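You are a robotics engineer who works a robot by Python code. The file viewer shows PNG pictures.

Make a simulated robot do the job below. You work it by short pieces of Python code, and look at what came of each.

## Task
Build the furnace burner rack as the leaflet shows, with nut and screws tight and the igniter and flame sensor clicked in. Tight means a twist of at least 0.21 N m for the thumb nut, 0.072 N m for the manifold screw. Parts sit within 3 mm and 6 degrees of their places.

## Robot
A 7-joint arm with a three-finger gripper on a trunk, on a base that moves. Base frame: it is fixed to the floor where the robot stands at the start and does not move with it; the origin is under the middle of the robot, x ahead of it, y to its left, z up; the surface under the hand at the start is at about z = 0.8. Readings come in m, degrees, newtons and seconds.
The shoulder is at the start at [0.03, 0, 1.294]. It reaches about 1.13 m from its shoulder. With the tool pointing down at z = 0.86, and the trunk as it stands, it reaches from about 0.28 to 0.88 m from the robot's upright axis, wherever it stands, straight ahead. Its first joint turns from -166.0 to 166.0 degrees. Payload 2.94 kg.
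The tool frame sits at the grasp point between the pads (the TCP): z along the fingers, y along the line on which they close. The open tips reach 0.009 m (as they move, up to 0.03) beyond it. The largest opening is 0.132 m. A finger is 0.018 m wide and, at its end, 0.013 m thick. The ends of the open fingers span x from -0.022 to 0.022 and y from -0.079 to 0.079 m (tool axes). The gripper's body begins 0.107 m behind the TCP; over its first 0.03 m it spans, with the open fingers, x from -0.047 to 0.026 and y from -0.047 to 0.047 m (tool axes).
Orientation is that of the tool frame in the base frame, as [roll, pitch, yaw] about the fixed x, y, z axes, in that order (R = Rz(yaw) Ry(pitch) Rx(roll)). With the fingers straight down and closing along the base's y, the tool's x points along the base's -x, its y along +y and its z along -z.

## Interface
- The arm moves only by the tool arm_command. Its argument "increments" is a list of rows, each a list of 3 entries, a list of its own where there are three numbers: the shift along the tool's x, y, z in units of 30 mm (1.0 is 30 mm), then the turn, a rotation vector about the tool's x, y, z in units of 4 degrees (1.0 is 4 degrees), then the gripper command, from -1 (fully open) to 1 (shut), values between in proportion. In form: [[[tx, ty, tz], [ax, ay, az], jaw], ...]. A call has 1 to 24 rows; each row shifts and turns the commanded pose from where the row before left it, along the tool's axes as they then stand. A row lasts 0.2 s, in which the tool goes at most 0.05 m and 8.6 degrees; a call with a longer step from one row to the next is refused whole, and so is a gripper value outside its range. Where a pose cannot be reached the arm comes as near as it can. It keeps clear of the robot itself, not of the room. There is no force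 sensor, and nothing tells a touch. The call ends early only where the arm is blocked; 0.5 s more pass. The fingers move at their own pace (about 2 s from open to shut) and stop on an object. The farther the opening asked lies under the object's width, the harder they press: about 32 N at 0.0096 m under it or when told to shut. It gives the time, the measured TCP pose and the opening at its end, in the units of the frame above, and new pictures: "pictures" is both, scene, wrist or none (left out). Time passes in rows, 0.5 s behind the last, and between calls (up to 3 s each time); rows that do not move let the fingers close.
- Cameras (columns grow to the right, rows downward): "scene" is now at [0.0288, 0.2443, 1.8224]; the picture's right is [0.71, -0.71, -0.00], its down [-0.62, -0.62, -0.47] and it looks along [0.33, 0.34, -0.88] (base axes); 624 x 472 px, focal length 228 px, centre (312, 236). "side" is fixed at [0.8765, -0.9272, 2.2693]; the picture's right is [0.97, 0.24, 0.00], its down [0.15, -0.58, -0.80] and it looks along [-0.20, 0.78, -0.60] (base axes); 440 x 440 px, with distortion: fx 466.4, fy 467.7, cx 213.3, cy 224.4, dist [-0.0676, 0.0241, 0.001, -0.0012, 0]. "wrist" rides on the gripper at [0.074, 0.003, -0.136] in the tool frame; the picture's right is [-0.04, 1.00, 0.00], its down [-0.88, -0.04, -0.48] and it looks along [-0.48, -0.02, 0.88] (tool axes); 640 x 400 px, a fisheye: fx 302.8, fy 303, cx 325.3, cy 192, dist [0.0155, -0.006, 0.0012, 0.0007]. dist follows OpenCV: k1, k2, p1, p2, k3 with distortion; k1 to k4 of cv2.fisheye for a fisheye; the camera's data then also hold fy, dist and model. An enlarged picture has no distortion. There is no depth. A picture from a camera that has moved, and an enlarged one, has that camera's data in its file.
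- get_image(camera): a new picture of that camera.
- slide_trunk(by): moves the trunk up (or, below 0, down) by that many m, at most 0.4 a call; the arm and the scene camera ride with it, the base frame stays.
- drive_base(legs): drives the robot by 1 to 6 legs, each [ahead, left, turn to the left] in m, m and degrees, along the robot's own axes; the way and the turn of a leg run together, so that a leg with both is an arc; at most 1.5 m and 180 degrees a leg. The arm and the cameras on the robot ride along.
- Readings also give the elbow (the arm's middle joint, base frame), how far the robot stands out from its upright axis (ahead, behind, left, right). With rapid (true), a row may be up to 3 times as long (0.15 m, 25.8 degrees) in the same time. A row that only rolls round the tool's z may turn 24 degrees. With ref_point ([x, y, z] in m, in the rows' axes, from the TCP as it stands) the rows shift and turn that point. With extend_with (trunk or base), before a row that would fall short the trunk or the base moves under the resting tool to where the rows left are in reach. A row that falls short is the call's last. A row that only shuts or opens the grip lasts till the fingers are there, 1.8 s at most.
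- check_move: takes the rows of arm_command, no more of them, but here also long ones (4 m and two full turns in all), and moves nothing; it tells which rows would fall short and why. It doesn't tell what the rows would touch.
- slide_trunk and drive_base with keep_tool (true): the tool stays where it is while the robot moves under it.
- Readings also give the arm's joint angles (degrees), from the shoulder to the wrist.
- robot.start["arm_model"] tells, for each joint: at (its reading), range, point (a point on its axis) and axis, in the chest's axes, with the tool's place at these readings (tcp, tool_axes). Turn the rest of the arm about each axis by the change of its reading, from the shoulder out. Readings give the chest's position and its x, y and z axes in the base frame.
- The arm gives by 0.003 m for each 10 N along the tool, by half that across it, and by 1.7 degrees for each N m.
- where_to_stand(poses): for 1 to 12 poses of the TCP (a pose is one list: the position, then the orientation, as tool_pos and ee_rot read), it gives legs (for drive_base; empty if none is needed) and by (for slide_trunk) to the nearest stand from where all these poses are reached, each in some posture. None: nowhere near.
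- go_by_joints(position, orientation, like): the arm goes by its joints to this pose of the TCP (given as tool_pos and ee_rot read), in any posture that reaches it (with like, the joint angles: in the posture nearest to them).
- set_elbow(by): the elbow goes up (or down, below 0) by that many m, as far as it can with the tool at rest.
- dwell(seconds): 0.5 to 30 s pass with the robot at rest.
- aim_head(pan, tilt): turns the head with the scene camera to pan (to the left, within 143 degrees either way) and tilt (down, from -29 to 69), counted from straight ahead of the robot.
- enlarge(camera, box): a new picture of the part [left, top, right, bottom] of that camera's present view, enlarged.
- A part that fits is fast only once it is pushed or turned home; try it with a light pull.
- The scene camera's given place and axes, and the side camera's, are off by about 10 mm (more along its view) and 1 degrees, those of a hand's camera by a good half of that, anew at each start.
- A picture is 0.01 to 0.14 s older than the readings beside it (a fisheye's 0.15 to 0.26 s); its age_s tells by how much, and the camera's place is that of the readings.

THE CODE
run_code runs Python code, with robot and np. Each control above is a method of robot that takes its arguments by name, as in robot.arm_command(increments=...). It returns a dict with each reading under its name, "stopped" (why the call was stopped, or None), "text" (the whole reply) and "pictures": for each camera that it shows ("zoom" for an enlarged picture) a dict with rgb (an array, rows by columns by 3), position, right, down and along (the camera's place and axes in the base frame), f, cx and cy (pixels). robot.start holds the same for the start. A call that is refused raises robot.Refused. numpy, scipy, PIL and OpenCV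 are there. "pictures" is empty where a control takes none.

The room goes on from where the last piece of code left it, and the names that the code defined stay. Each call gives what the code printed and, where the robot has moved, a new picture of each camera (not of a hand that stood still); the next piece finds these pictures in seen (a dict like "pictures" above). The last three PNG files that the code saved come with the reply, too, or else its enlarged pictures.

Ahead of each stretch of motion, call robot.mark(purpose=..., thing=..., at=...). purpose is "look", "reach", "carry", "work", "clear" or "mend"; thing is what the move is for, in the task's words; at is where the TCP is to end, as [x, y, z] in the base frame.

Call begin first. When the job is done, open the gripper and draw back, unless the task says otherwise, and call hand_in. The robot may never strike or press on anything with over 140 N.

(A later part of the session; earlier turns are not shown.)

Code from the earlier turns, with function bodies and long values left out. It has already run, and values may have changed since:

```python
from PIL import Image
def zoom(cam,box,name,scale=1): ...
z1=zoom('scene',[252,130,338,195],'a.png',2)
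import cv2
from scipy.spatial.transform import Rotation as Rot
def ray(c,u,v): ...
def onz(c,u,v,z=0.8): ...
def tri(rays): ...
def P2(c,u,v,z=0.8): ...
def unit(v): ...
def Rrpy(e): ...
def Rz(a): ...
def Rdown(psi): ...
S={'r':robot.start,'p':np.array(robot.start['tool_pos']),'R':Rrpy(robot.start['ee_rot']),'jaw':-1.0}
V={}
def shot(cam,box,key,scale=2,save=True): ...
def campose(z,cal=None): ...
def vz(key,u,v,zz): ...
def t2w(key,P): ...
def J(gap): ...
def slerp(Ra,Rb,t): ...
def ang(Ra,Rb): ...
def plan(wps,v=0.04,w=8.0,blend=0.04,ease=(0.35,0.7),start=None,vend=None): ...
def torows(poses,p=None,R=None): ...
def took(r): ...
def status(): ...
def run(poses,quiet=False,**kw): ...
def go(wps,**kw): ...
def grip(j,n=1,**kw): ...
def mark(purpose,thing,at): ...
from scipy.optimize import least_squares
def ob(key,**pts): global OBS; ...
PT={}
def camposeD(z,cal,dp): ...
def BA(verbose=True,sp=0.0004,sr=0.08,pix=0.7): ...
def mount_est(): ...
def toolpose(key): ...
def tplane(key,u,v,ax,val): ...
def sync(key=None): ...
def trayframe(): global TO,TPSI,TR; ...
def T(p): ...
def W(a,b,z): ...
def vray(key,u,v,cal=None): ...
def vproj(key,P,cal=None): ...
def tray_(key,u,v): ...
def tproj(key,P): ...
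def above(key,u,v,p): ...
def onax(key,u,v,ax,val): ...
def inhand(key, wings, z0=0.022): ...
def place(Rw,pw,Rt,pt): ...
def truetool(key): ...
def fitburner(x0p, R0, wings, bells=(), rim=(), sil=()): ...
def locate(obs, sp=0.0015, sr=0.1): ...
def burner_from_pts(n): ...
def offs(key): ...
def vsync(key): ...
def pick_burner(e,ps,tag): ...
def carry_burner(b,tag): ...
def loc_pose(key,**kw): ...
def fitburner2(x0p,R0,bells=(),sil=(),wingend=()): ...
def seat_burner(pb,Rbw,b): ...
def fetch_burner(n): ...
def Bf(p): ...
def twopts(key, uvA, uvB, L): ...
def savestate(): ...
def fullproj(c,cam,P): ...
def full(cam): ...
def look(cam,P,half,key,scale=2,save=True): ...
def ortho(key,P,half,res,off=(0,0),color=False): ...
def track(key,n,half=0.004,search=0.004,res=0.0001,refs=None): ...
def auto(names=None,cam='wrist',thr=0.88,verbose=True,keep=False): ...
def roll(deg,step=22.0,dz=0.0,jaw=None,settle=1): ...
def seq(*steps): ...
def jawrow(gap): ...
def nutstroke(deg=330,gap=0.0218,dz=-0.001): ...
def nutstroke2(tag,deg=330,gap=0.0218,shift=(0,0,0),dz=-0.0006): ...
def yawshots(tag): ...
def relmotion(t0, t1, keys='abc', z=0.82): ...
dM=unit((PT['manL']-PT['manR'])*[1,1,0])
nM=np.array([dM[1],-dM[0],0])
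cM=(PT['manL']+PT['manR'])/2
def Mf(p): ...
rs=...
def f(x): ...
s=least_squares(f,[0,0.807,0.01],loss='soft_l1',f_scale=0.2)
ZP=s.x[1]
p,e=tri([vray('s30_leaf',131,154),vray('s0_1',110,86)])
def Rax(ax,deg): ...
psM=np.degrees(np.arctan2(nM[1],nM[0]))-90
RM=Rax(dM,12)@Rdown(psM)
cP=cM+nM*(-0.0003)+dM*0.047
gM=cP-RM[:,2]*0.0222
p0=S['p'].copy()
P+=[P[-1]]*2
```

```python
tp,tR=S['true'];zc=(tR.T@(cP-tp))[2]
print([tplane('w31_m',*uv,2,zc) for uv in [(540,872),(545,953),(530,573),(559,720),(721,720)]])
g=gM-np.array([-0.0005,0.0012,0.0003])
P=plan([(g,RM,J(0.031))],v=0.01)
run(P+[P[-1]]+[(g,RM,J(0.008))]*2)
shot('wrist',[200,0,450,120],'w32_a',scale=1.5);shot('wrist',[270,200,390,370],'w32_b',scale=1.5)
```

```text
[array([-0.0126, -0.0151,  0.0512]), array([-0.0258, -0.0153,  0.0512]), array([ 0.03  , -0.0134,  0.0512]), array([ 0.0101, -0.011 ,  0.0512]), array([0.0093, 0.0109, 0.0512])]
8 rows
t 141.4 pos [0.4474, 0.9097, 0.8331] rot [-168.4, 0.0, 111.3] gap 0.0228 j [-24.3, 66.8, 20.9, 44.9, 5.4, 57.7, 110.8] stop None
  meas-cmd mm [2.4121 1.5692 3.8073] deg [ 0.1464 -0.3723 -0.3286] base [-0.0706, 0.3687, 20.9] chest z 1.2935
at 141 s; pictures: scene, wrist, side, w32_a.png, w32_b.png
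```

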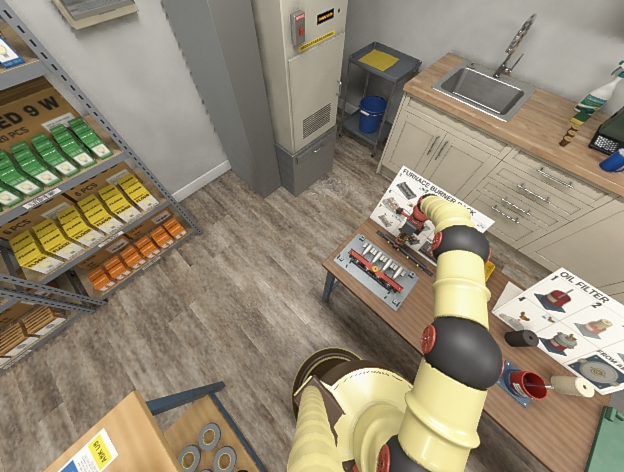

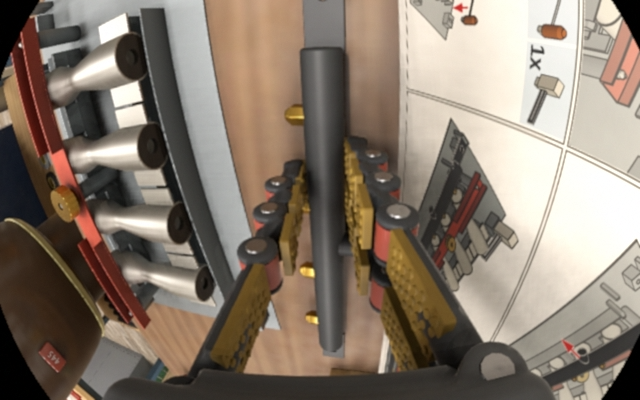

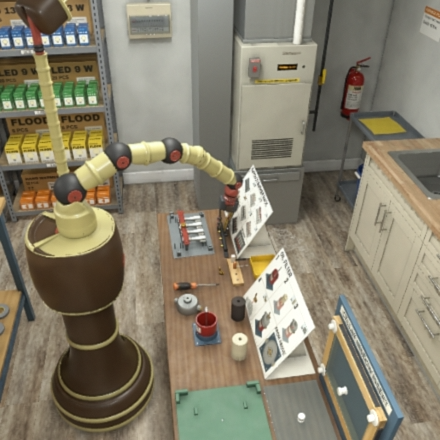

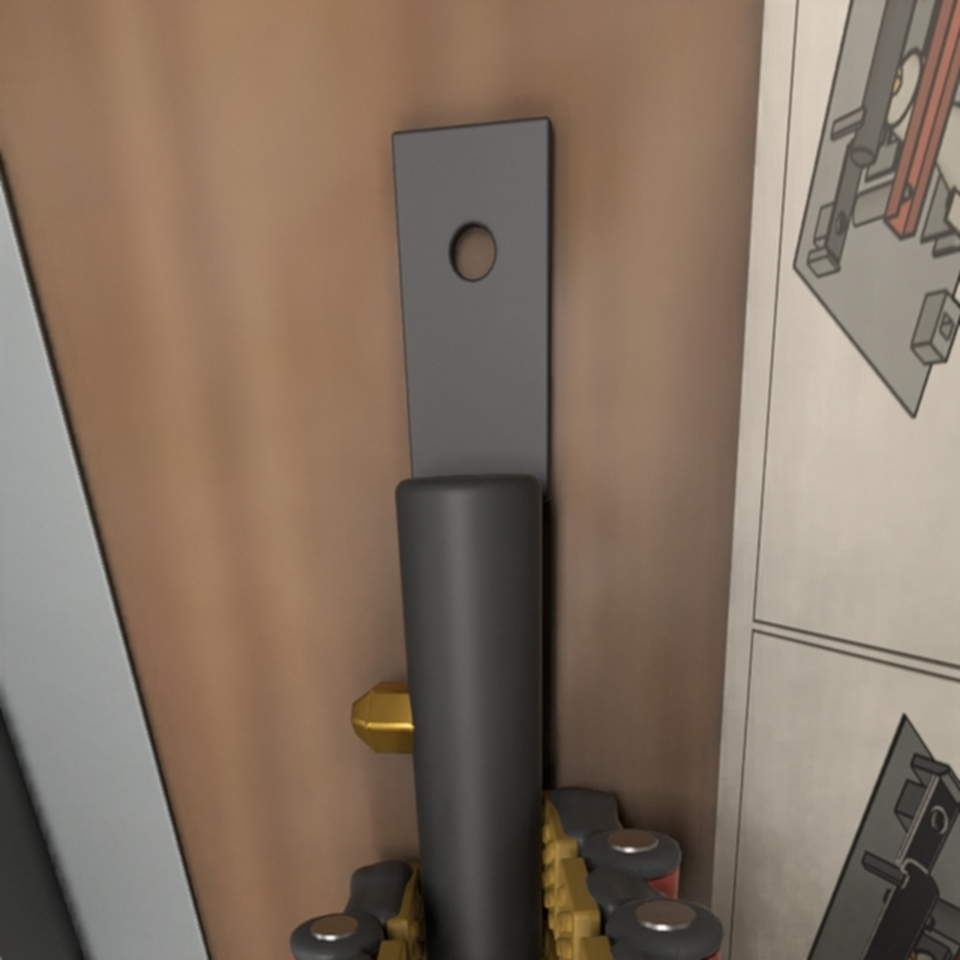

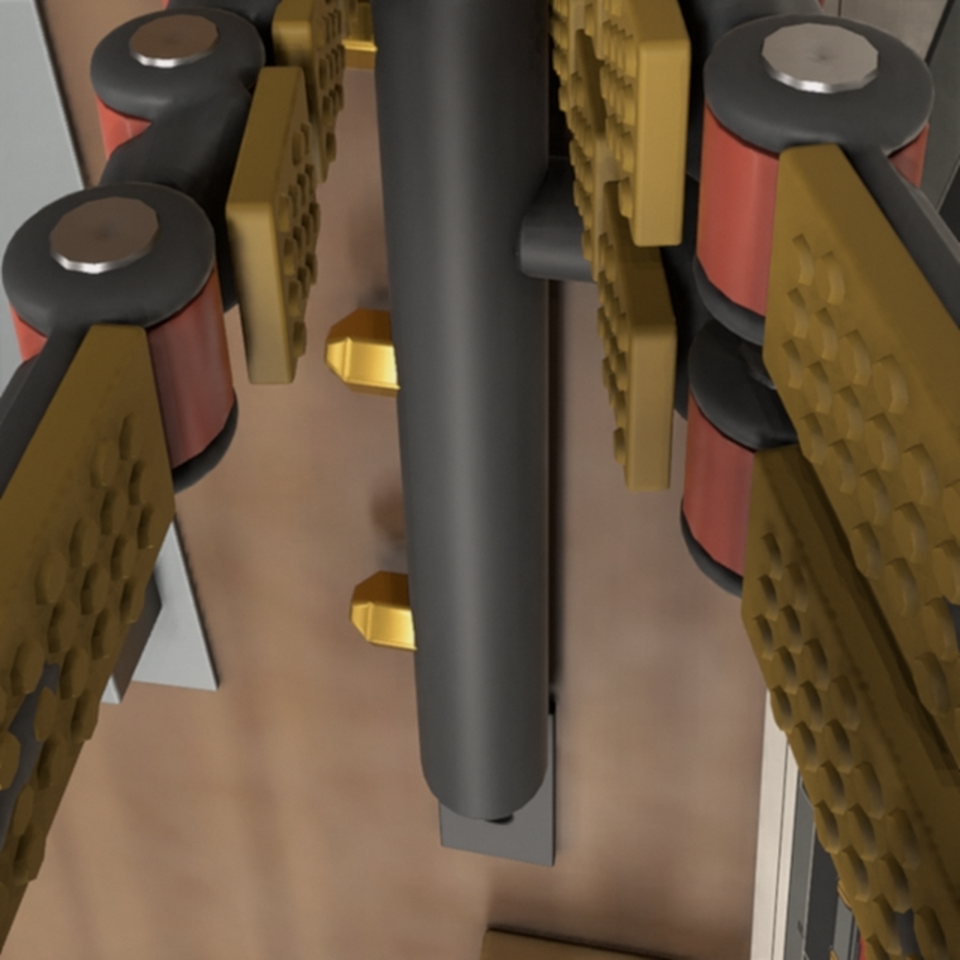

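```python
# manifold frame: origin pipe centre, x along tool x (toward the near end), y toward the stub, z down
HT=ZP-PT['manL'][2]
def fitman(pts,sil,p0,R0,proj,rayf):
    def f(x):
        R=Rot.from_rotvec(x[3:]).as_matrix()@R0;p=x[:3];E=[]
        for key,L,u,v in pts: E+=list((proj(key,p+R@np.array(L))-(u,v))/V[key]['scale']/0.8)
        for key,u,v in sil:
            o,d=rayf(key,u,v);E.append((abs((p-o)@unit(np.cross(d,R[:,0])))-0.011)/0.00015)
        return np.array(E)
    s=least_squares(f,np.r_[p0,0,0,0],x_scale=1e-2);print(np.round(s.fun,1));return s.x[:3],Rot.from_rotvec(s.x[3:]).as_matrix()@R0
pts=[('w32_a',(.1613,-.0108,HT),393,133),('w32_a',(.1613,.0108,HT),548,118),('w32_a',(.1481,0,HT),472,252),('w32_b',(-.1613,-.0108,HT),442,845),('w32_b',(-.1613,.0108,HT),554,866)]
pm,Rm=fitman(pts,[('w32_a',397,520),('w32_a',542,520),('w32_b',381,100),('w32_b',549,100),('w32_b',420,720),('w32_b',548,720)],np.array([-0.047,0,0.024]),Rax([1,0,0],12),tproj,tray_)
print(pm,np.degrees(Rot.from_matrix(Rm).as_rotvec()),'at the fingers',pm+Rm[:,0]*0.047)
auto(['BR','sockR4','pinL','BL','sockL'])
```

```text
[-0.5  1.6  0.8  1.3  0.8 -3.   0.3  0.4  0.5 -1.   0.1 -0.7 -3.6 -0.7 -1.6 -2.3]
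[-0.0474 -0.      0.0249] [-10.8692  -0.0301   0.2328] at the fingers [-0.0004  0.0002  0.0249]
tracked [('BR', 0.3)]
true-cmd [2.4946 2.6181 2.2115] [ 0.1416 -0.4647 -0.3208]
  true TCP in tray [ 0.1998 -0.005   0.8315]
at 141 s; pictures: 295_zoom.png, 296_zoom.png
```

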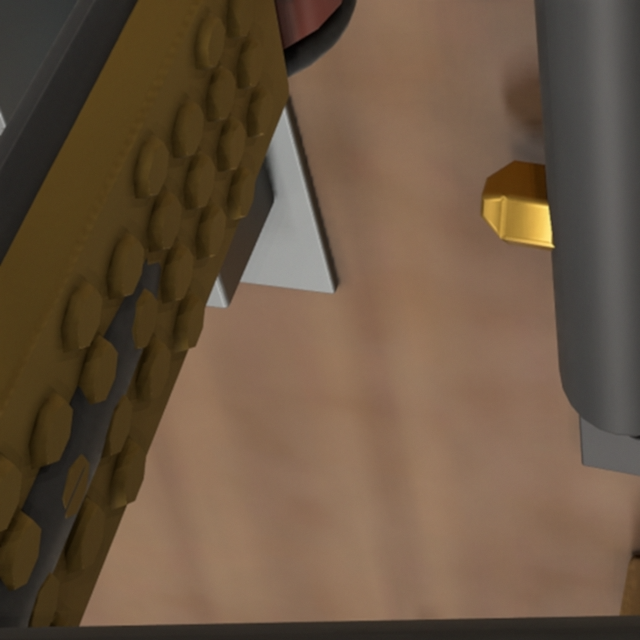

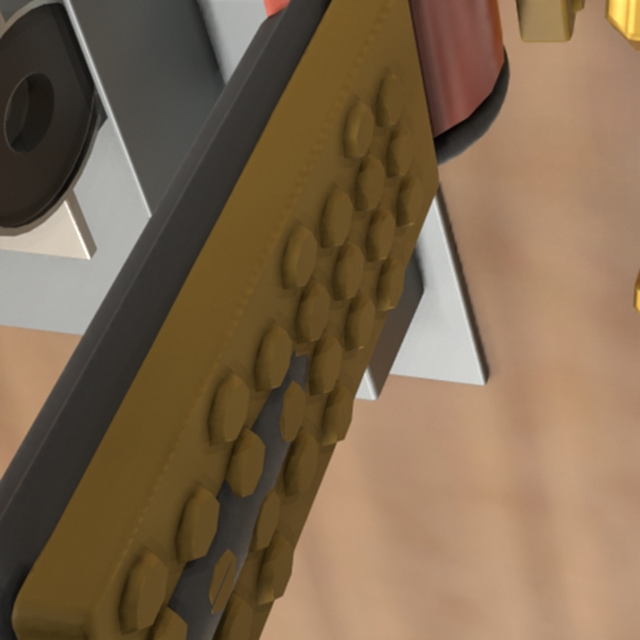

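```python
pw=W(-0.0419,0,0.8173+0.0112);Rw=Rdown(TPSI+90)
pT,RT=place(Rw,pw,Rm,pm);print(T(pT),RT[:,2]@TR)
mark('carry','manifold',pT)
p0=S['p'].copy()
go([(p0+[0,0,0.03]-nM*0.004,None,None)],v=0.012,ease=(0.5,))
shot('wrist',[200,0,450,120],'w33_a',scale=1.5,save=False);shot('wrist',[270,200,390,370],'w33_b',scale=1.5,save=False)
def cmp(k0,k1,name='cmp.png'):
    a=cv2.cvtColor(V[k0]['rgb'],cv2.COLOR_RGB2GRAY);b=cv2.cvtColor(V[k1]['rgb'],cv2.COLOR_RGB2GRAY);return np.dstack([a,b,b])
Image.fromarray(np.hstack([cmp('w32_a','w33_a'),cmp('w32_b','w33_b')])).save('cmp.png')
```

```text
[-0.0464 -0.0474  0.853 ] [ 0.1886 -0.0001 -0.9821]
4 rows
t 142.7 pos [0.4403, 0.9065, 0.8583] rot [-168.0, 0.0, 111.5] gap 0.0221 j [-24.3, 62.6, 21.9, 48.2, 5.8, 57.9, 110.4] stop None
  meas-cmd mm [-0.9696 -0.1565 -0.9927] deg [-0.     -0.     -0.1286] base [-0.0707, 0.3686, 20.9] chest z 1.293
at 143 s; pictures: scene, wrist, side, cmp.png
```

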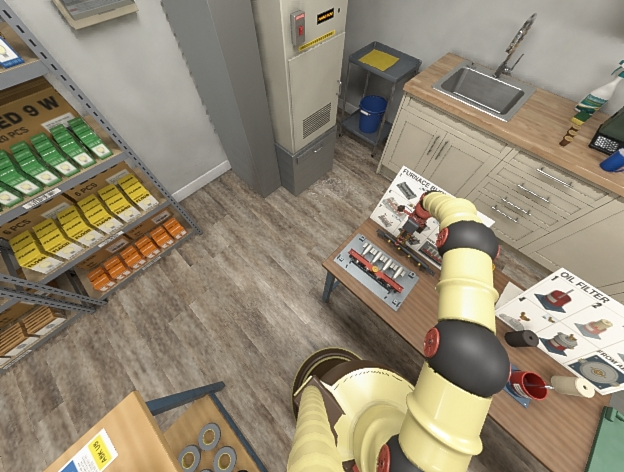

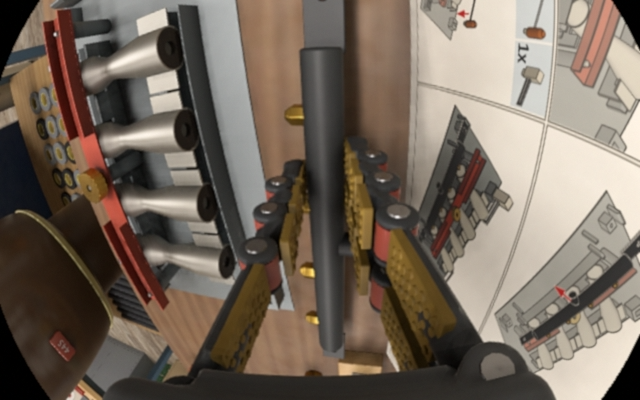

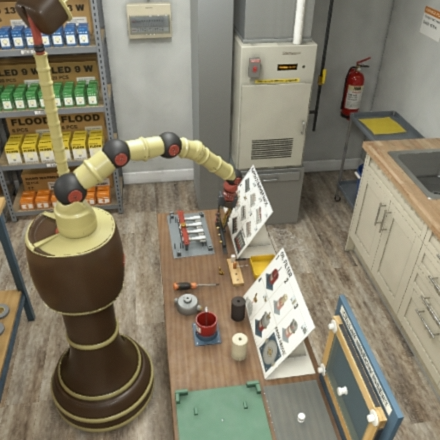

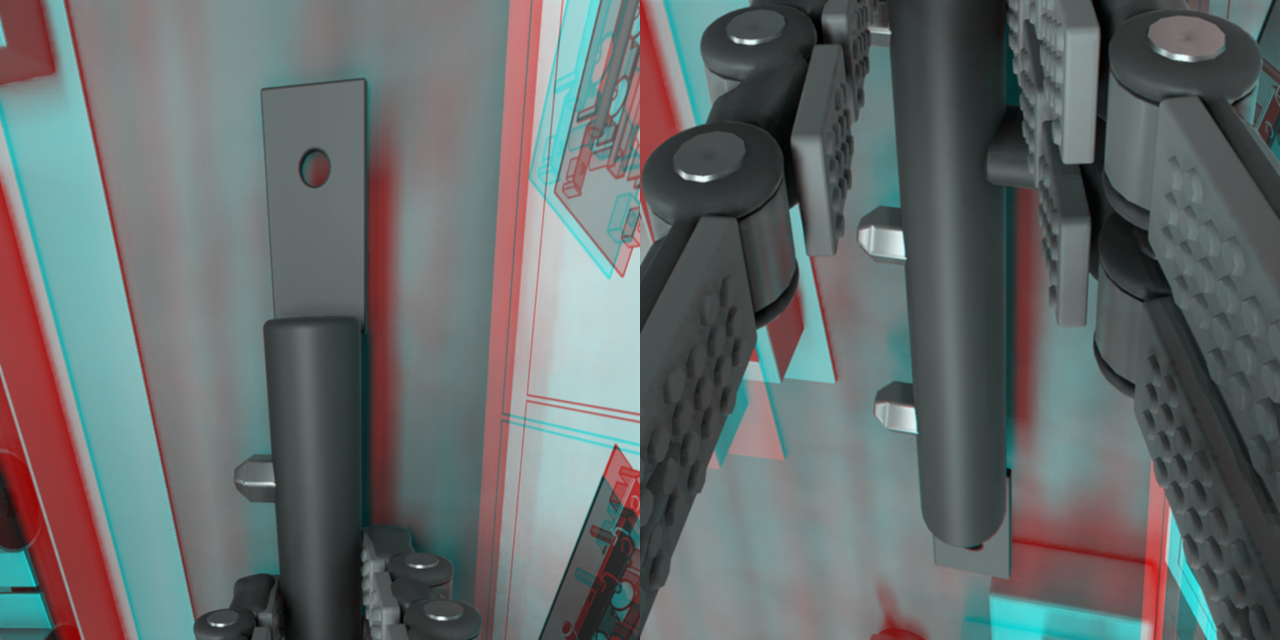

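```python
R0=S['R'].copy();t0=T(S['p'])
P=plan([(W(t0[0]-0.03,t0[1],0.925),Rz(10)@R0,None),(W(0.03,-0.01,0.95),Rz(70)@R0,None),(W(-0.03,-0.04,0.945),Rz(150)@R0,None),(pT+[0,0,0.065],RT,None),(pT+[0,0,0.028],None,None)],v=0.03,w=8.0,blend=0.03)
worst=[]
for q,Q,j in P:
    for L in ([.162,0,.011],[-.162,0,.011]):
        e=T(q+Q@(pm+Rm@np.array(L)));worst.append((0.237+0.041*e[1]+(e[2]-0.797)*0.55-e[0],e[2],e[0],e[1]))
worst=np.array(worst);print(len(P),worst[:,0].min());print(worst[1::4].round(3))
if worst[4:,0].min()>0.04:
    run(P+[P[-1]]*2)
    shot('wrist',[200,0,450,120],'w34_a');shot('wrist',[270,200,390,370],'w34_b');shot('scene',[324,228,432,314],'s34')
```

```text
27 0.06866983103212565
[[ 0.073  0.833  0.175 -0.215]
 [ 0.091  0.878  0.181 -0.215]
 [ 0.082  0.896  0.201 -0.204]
 [ 0.071  0.903  0.217 -0.178]
 [ 0.069  0.909  0.224 -0.14 ]
 [ 0.069  0.913  0.228 -0.094]
 [ 0.073  0.913  0.226 -0.044]
 [ 0.089  0.913  0.212  0.008]
 [ 0.118  0.912  0.185  0.057]
 [ 0.16   0.909  0.143  0.1  ]
 [ 0.211  0.905  0.09   0.133]
 [ 0.268  0.896  0.03   0.155]
 [ 0.321  0.876 -0.034  0.162]
 [ 0.312  0.846 -0.042  0.162]]
29 rows
t 149.1 pos [0.2412, 0.767, 0.8814] rot [-168.7, -0.2, -64.9] gap 0.0221 j [-35.7, 16.8, 55.2, 94.0, -54.7, 7.3, -4.2] stop None
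  meas-cmd mm [-1.0911 -1.2528  0.3799] deg [ 0.0492 -0.453  -0.1343] base [-0.0706, 0.3687, 20.9] chest z 1.2942
at 149 s; pictures: scene, wrist, side, w34_a.png, w34_b.png, s34.png
```

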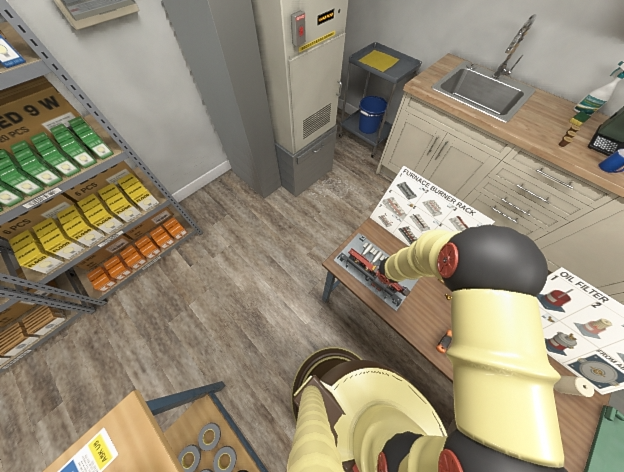

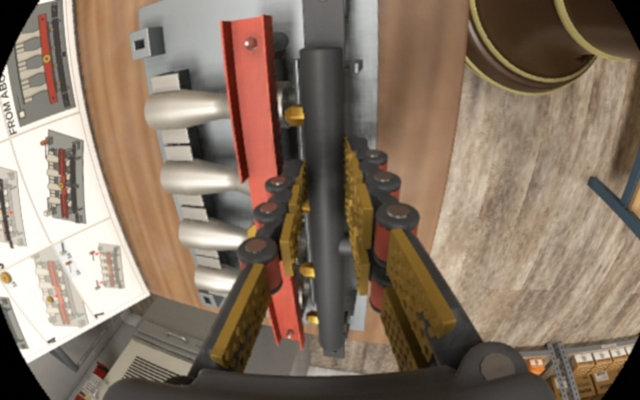

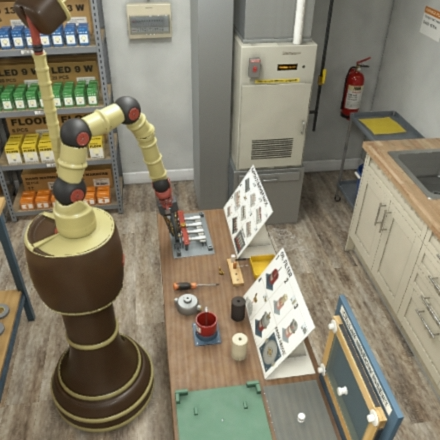

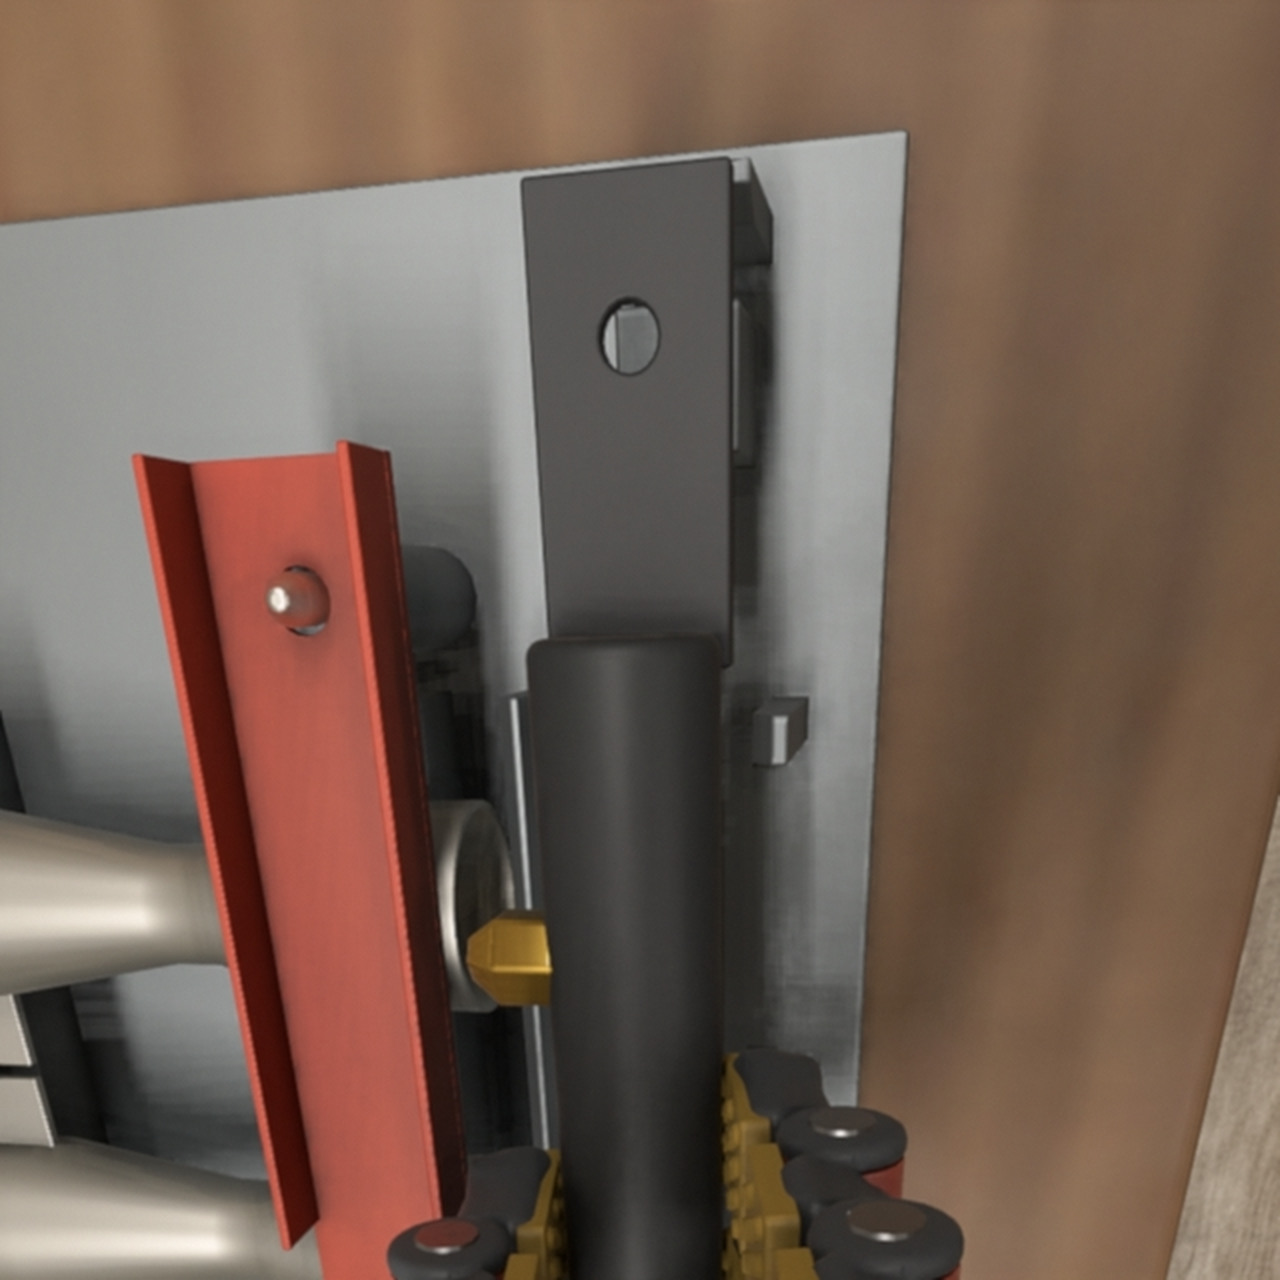

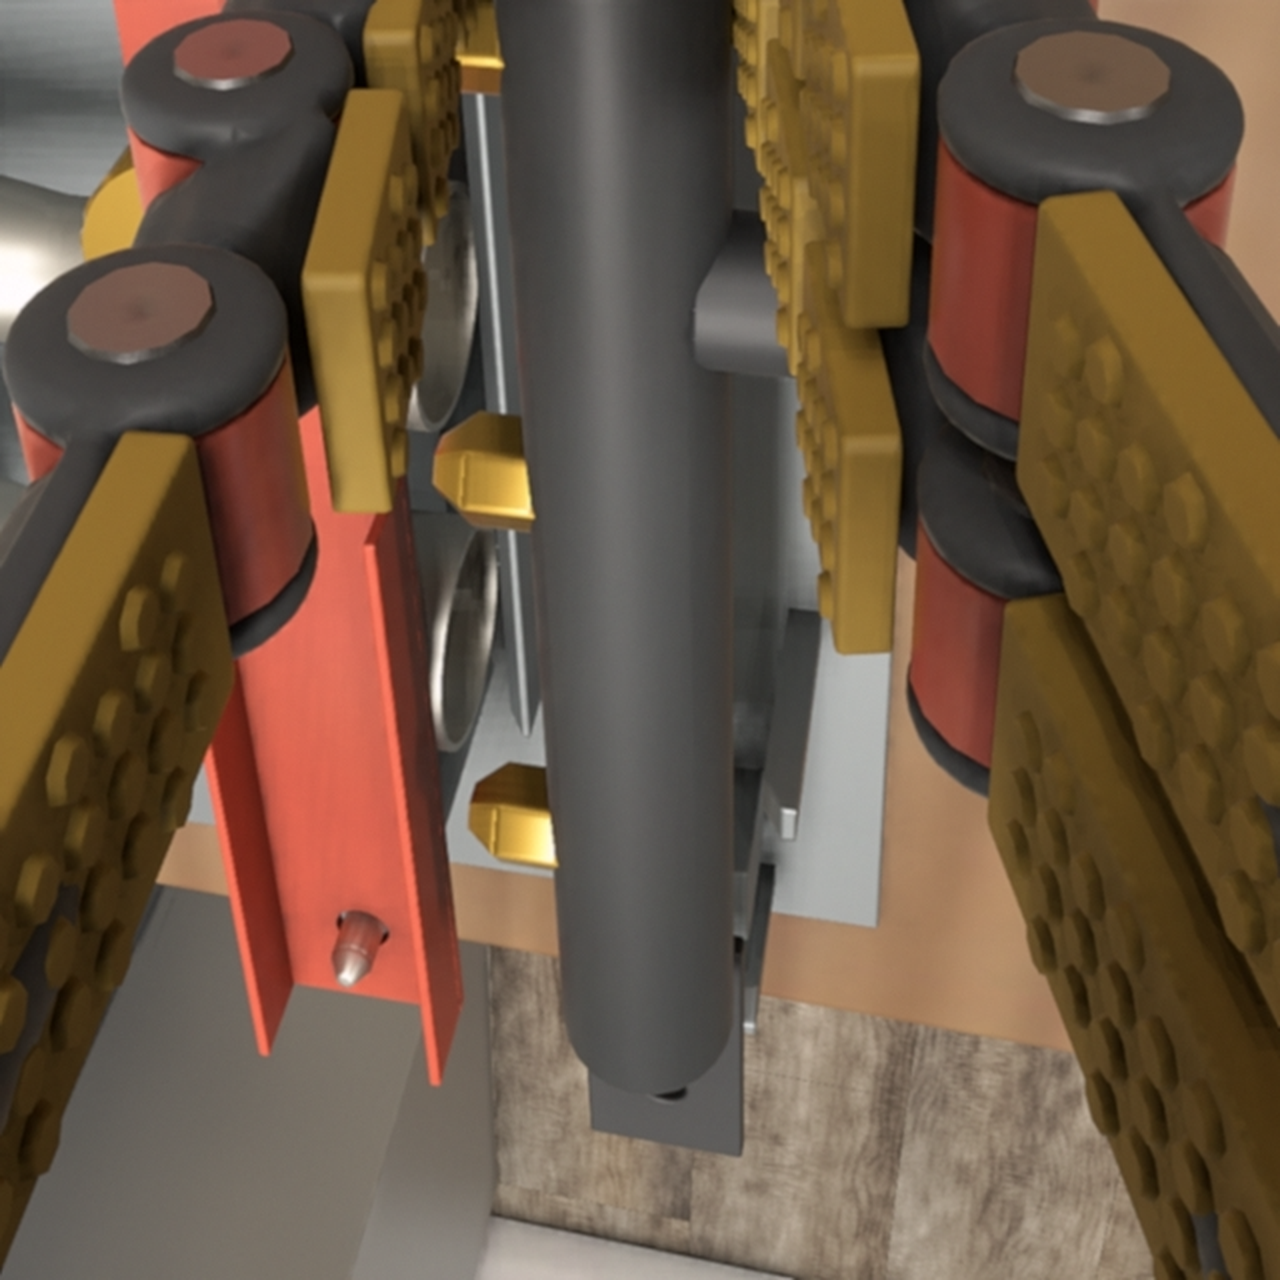

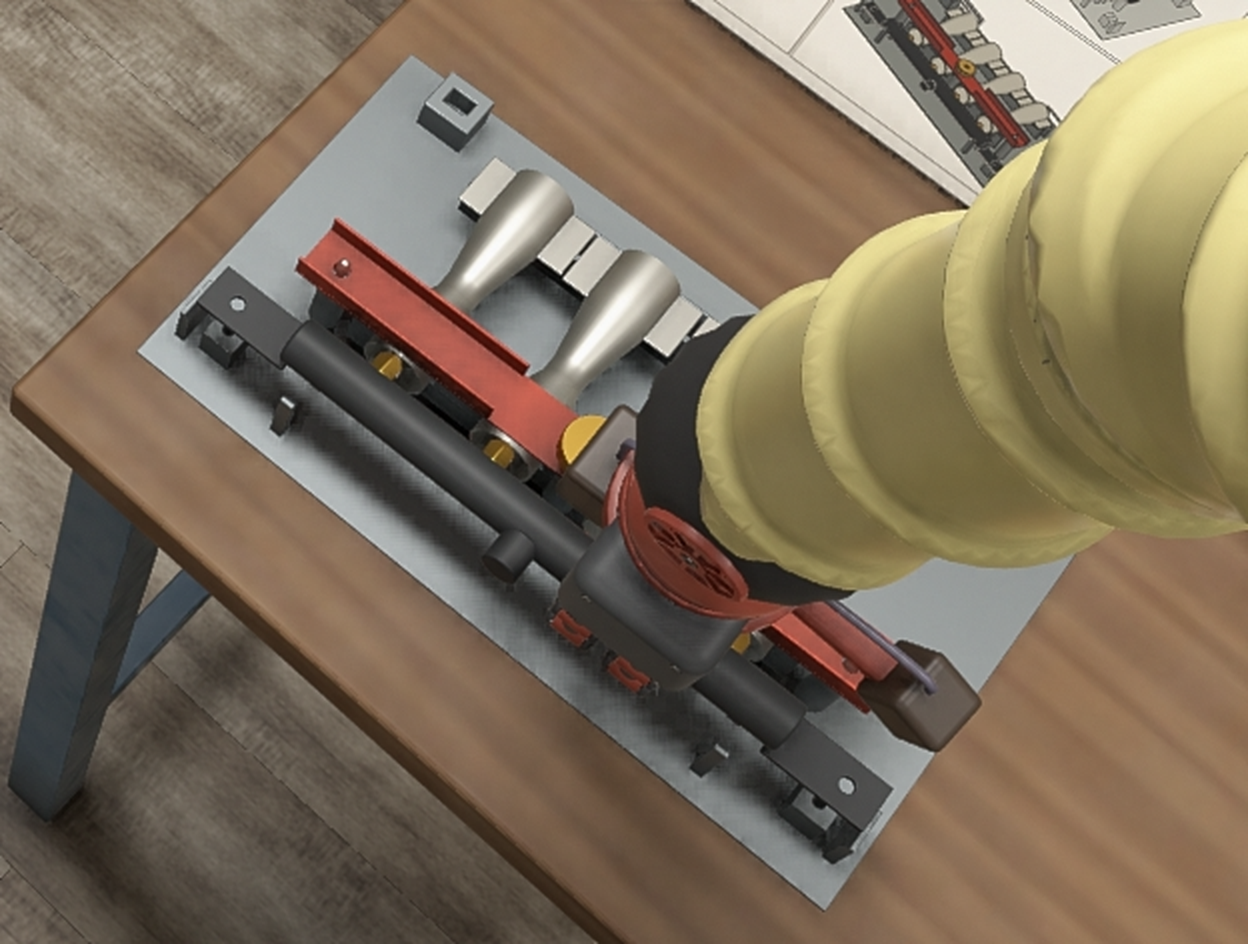

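```python
ob('w34_a',FR=(908,131),pinR=(278,599));ob('w34_b',FL=(877,925),pinL=(347,981))
ob('s34',FL=(137,352),FR=(825,910),BL=(411,56),sockL=(459,101))
shot('wrist',[110,0,210,90],'w34_c',save=False)
for n in ('BR','sockR4','sockR3'):
    b=track('w34_c',n);print(n,b)
    if b and b[0]>0.88: ob('w34_c',**{n:tuple(b[1])})
loc_pose('w34_a');loc_pose('s34');offs('w34_a')
pts=[('w34_a',(.1613,-.0108,HT),522,179),('w34_a',(.1613,.0108,HT),730,157),('w34_a',(.1481,0,HT),629,336),('w34_b',(-.1613,-.0108,HT),592,1129),('w34_b',(-.1613,.0108,HT),741,1156),('s34',(.1481,0,HT),847,786),('s34',(-.1481,0,HT),237,304)]
pmw,Rmw=fitman(pts,[('w34_a',528,690),('w34_a',722,690),('w34_b',506,130),('w34_b',732,130),('w34_b',560,950),('w34_b',732,950)],pw+[0,0,0.028],Rw,vproj,vray)
print(T(pmw),np.degrees(Rot.from_matrix(TR.T@Rmw@Rw.T@TR).as_rotvec()))
for s_ in (1,-1): print(T(pmw+Rmw@np.array([s_*.1481,0,HT])))
print(T(PT['holeR']),T(PT['holeL']))
```

```text
BR (0.963060200214386, array([423.7405, 288.5631]), 'w16_c')
sockR4 (0.9606061577796936, array([494.672 , 851.0659]), 'w16_c')
sockR3 (0.9399017095565796, array([684.4431, 845.6684]), 'w16_c')
locate [-0.7995 -0.3799 -0.5606] [0.0415 0.0659 0.0074] resid [-1.   0.2  0.2  0.7 -0.2  0.6  0.8  0.1  0.1 -0.2  1.5  0.5 -1.4 -1.7]
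locate [ 0.0065  0.1354 -0.1502] [0.0001 0.008  0.0232] resid [ 0.1 -0.2  0.2 -0.2 -0.2 -0.4 -0.2  0.9]
true-cmd [ 0.1947 -0.53   -0.4956] [-0.0279 -0.3394 -0.0825]
[-0.1  1.   0.5  1.5  0.4 -2.4 -0.1 -0.2  0.2 -0.3  0.6 -0.6  0.8 -0.1 -0.2 -0.6 -2.7 -0.8 -1.3 -2.2]
[-0.0418 -0.0005  0.8562] [-0.2348  0.0872 -0.0252]
[-0.0419 -0.1486  0.8481]
[-0.0418  0.1476  0.8469]
[-0.042  -0.148   0.8173] [-0.0418  0.1478  0.8174]
at 149 s; pictures: 307_zoom.png
```

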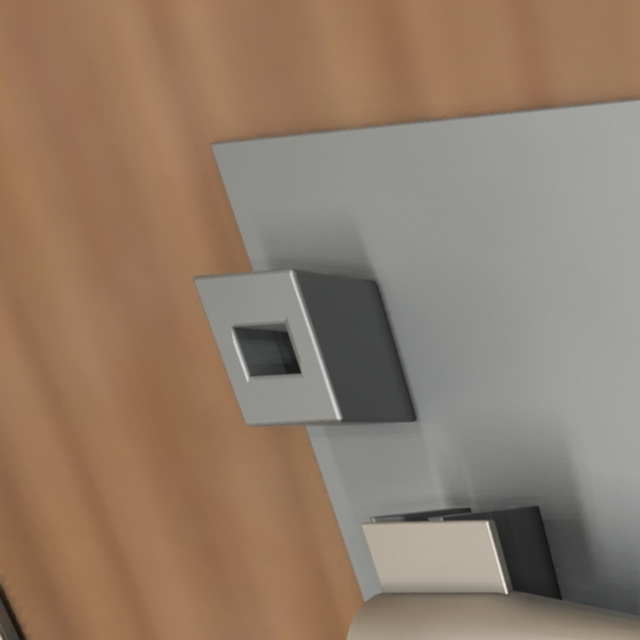

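```python
p1=S['p']+TR@np.array([0,0.0004,0])-[0,0,0.0285]
P=plan([(p1,Rax(TR[:,0],0.2)@S['R'],None)],v=0.006)
run(P+[P[-1]]*2)
shot('wrist',[200,0,450,120],'w35_a');shot('wrist',[270,200,390,370],'w35_b',scale=1.5);shot('scene',[324,228,432,314],'s35')
```

```text
9 rows
t 151.0 pos [0.2422, 0.7686, 0.8524] rot [-168.9, 0.1, -64.9] gap 0.0221 j [-35.7, 17.3, 61.4, 87.8, -56.7, 6.9, -2.1] stop None
  meas-cmd mm [ 0.078  -0.0153 -0.1201] deg [ 0.0543 -0.2287 -0.1357] base [-0.0706, 0.3686, 20.9] chest z 1.2944
at 151 s; pictures: scene, wrist, side, w35_a.png, w35_b.png, s35.png
```

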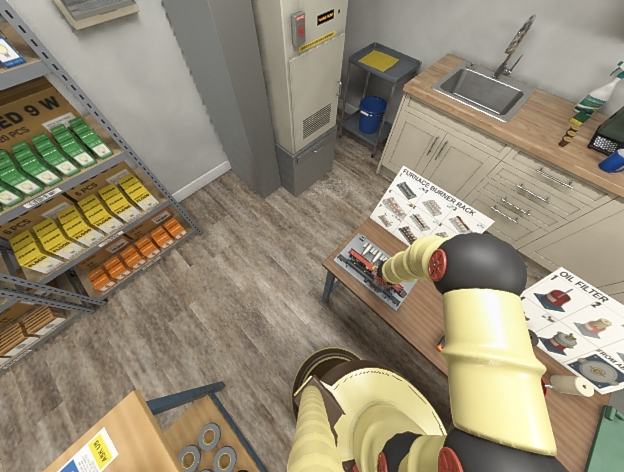

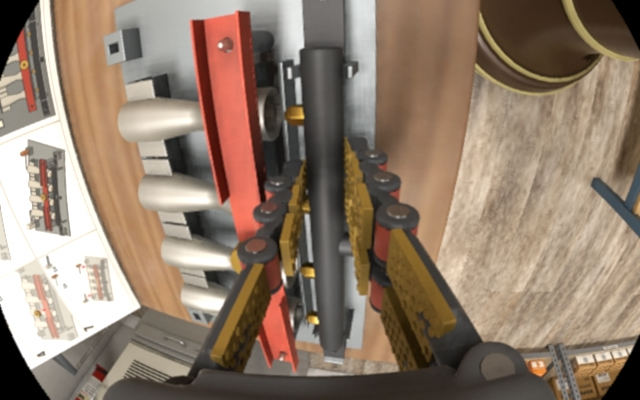

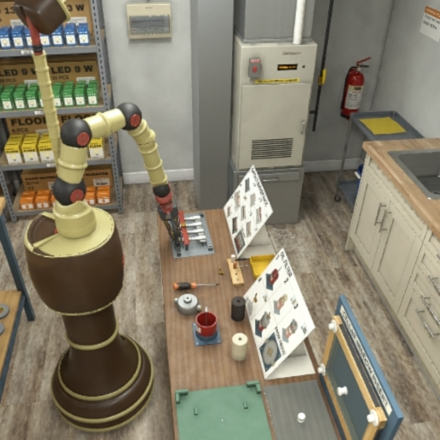

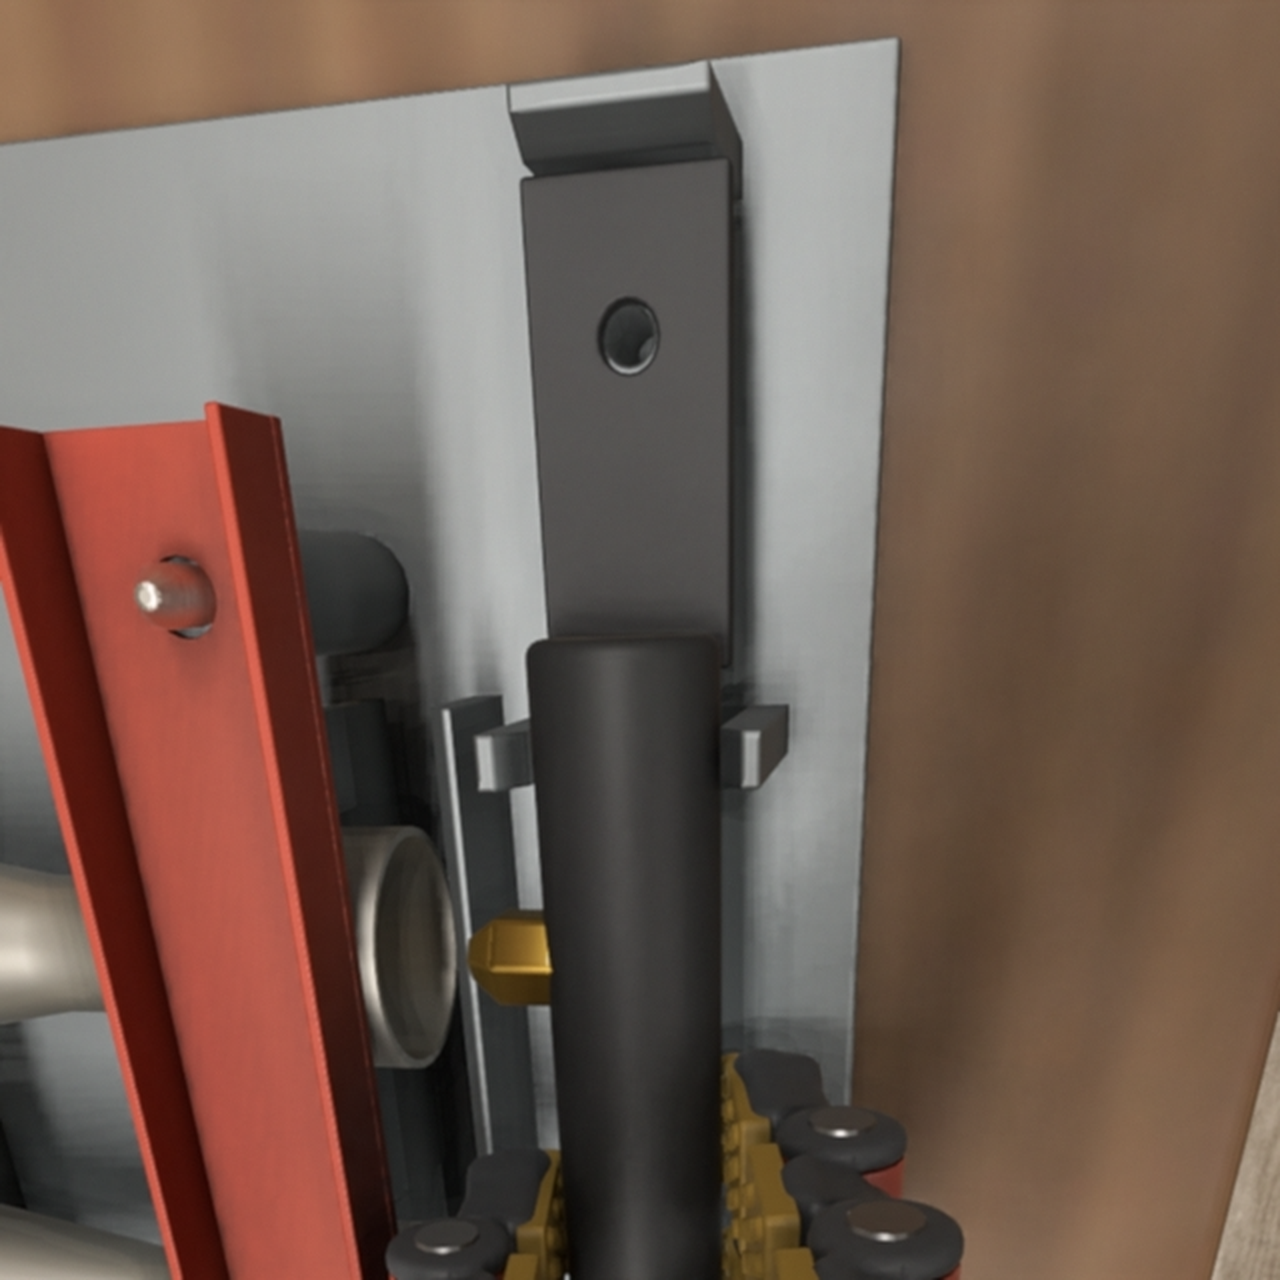

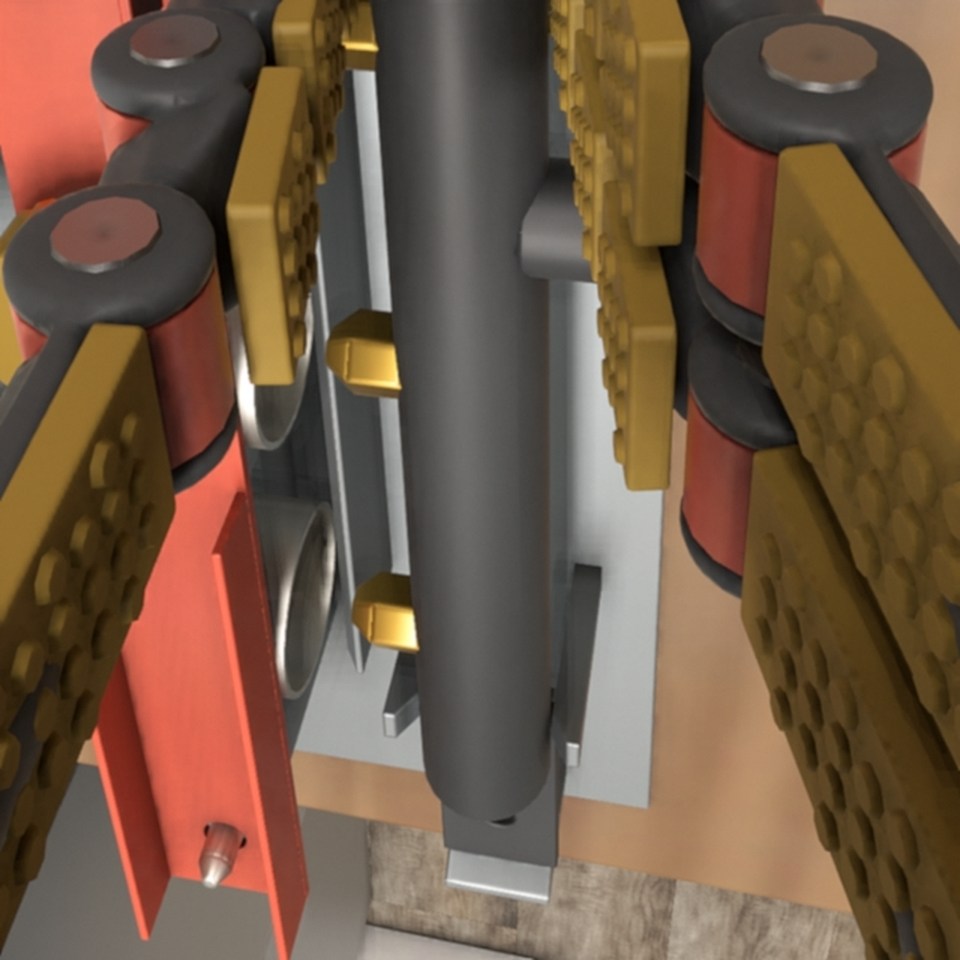

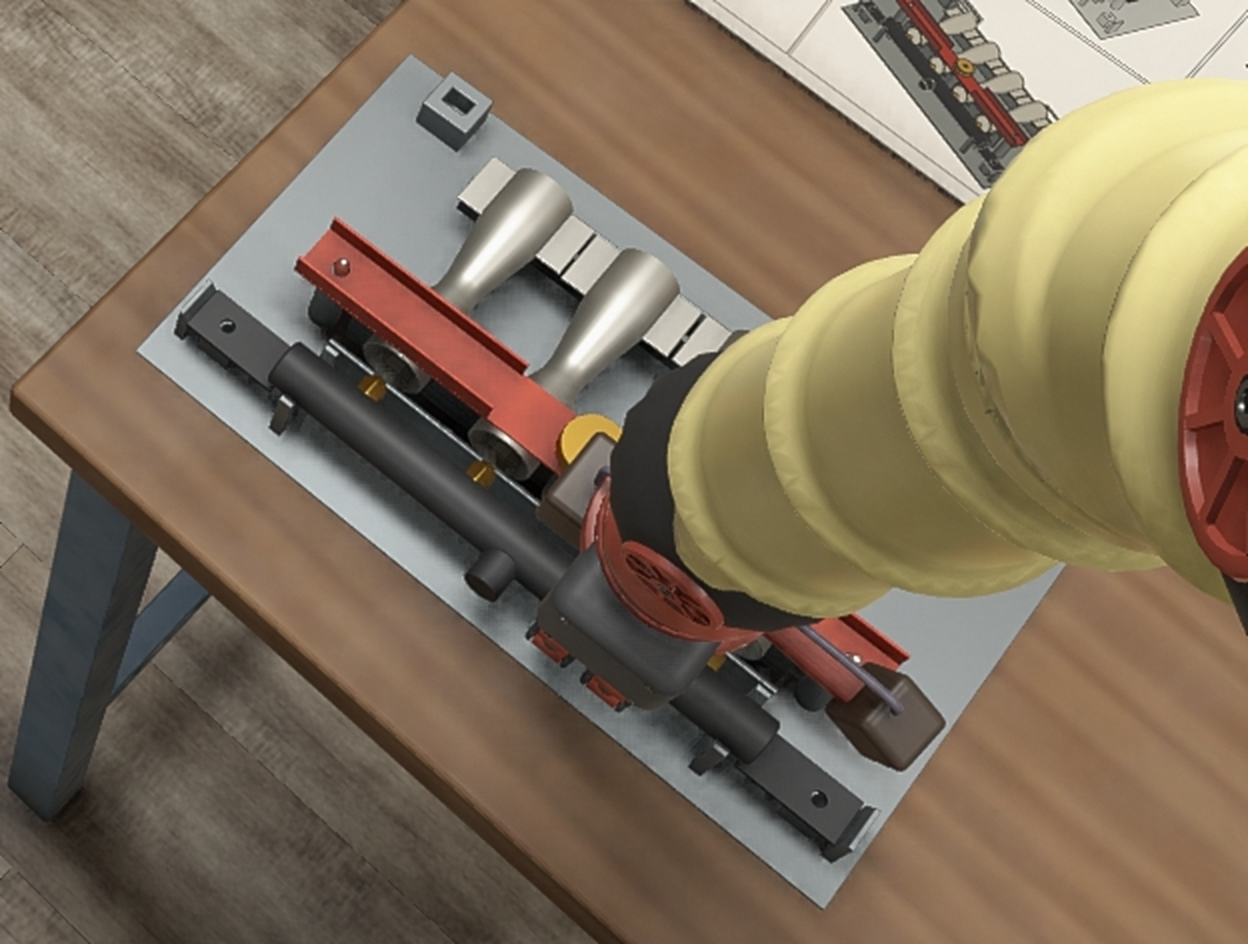

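```python
# block top from corners
p,e=tri([vray('w7_scr',322,906),vray('s14_block',995,652)]);print('block corner',T(p),e)
p2,e=tri([vray('w3_block',168,612),vray('s14_block',995,652)]);print('block corner',T(p2),e)
p2,e=tri([vray('w18_ign',985,1026),vray('s14_block',357,371)]);print('block corner',T(p2),e)
zb=0.8168
for z_ in (zb,zb+0.002,zb+0.004):
    a_=vz('w7_scr',415,700,z_);b_=vz('w7_scr',554,690,z_);print(z_,np.linalg.norm(a_-b_))
c=PT['scr2'].copy()
im=Image.fromarray(V['w7_scr']['rgb']).resize((1280,1280),Image.LANCZOS);A=np.array(im)
for z_,r_,col in [(zb,0.0047,(255,0,0)),(zb+0.0025,0.0047,(0,255,0)),(c[2],0.0028,(0,0,255))]:
    t=np.linspace(0,2*np.pi,24,endpoint=False)
    for uv in vproj('w7_scr',np.c_[c[0]+r_*np.cos(t),c[1]+r_*np.sin(t),z_+0*t]): cv2.circle(A,(int(uv[0]),int(uv[1])),1,col,-1)
Image.fromarray(A[600:800,380:580]).resize((800,800),Image.LANCZOS).save('x.png')
ob('w35_a',FR=(899,38),pinR=(147,597));ob('w35_b',FL=(648,806),pinL=(211,884));loc_pose('w35_a');offs('w35_a')
zt2=0.8198
print('tab hole',T(vz('w35_a',629,336,zt2)),np.linalg.norm(vz('w35_a',598,336,zt2)-vz('w35_a',660,336,zt2)),'tab end',T(vz('w35_a',522,179,zt2)),T(vz('w35_a',728,158,zt2)))
print('boss hole d',np.linalg.norm(vz('w16_a',1127,58,.8173)-vz('w16_a',1207,52,.8173)))
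for a_,b_ in [(('w35_a',510,112),('w12_l',1040,665)),(('w35_a',507,85),('w12_l',1030,665)),(('w35_a',712,88),('w12_l',1013,548)),(('w35_a',524,163),('w11_l',668,671)),(('w35_a',716,140),('w11_l',617,537))]:
    p,e=tri([vray(*a_),vray(*b_)]);print('end plate',T(p),e)
```

```text
block corner [ 0.2184 -0.412   0.8157] [4.026046510082634e-05, 4.026046510083879e-05]
block corner [ 0.2183 -0.412   0.816 ] [7.609672026046791e-05, 7.609672026034708e-05]
block corner [ 0.1751 -0.2421  0.8156] [0.001386012610393066, 0.0013860126103931246]
0.8168 0.010872678498024448
0.8188 0.010764013135779862
0.8208 0.010655347773535426
locate [-0.1582 -0.8247 -0.0378] [0.0893 0.0728 0.0318] resid [-0.4  0.1  0.3 -0.4 -0.1  1.1  0.2 -0.5]
true-cmd [-0.1812 -0.5321  0.5004] [ 0.0504 -0.2435 -0.178 ]
tab hole [-0.0423 -0.1476  0.8198] 0.006738366368076584 tab end [-0.0316 -0.1613  0.8198] [-0.0529 -0.1613  0.8198]
boss hole d 0.005850044715968181
end plate [-0.032  -0.1654  0.8244] [6.016677769985106e-05, 6.016677769976472e-05]
end plate [-0.0321 -0.1672  0.8249] [3.991551670596941e-06, 3.991551670906445e-06]
end plate [-0.0518 -0.1659  0.8227] [6.402810941860373e-06, 6.402810941887654e-06]
end plate [-0.0321 -0.1623  0.8213] [0.00019067722438929926, 0.0001906772243892325]
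end plate [-0.0516 -0.1629  0.8193] [7.077993960159501e-05, 7.077993960141205e-05]
at 151 s; pictures: x.png
```

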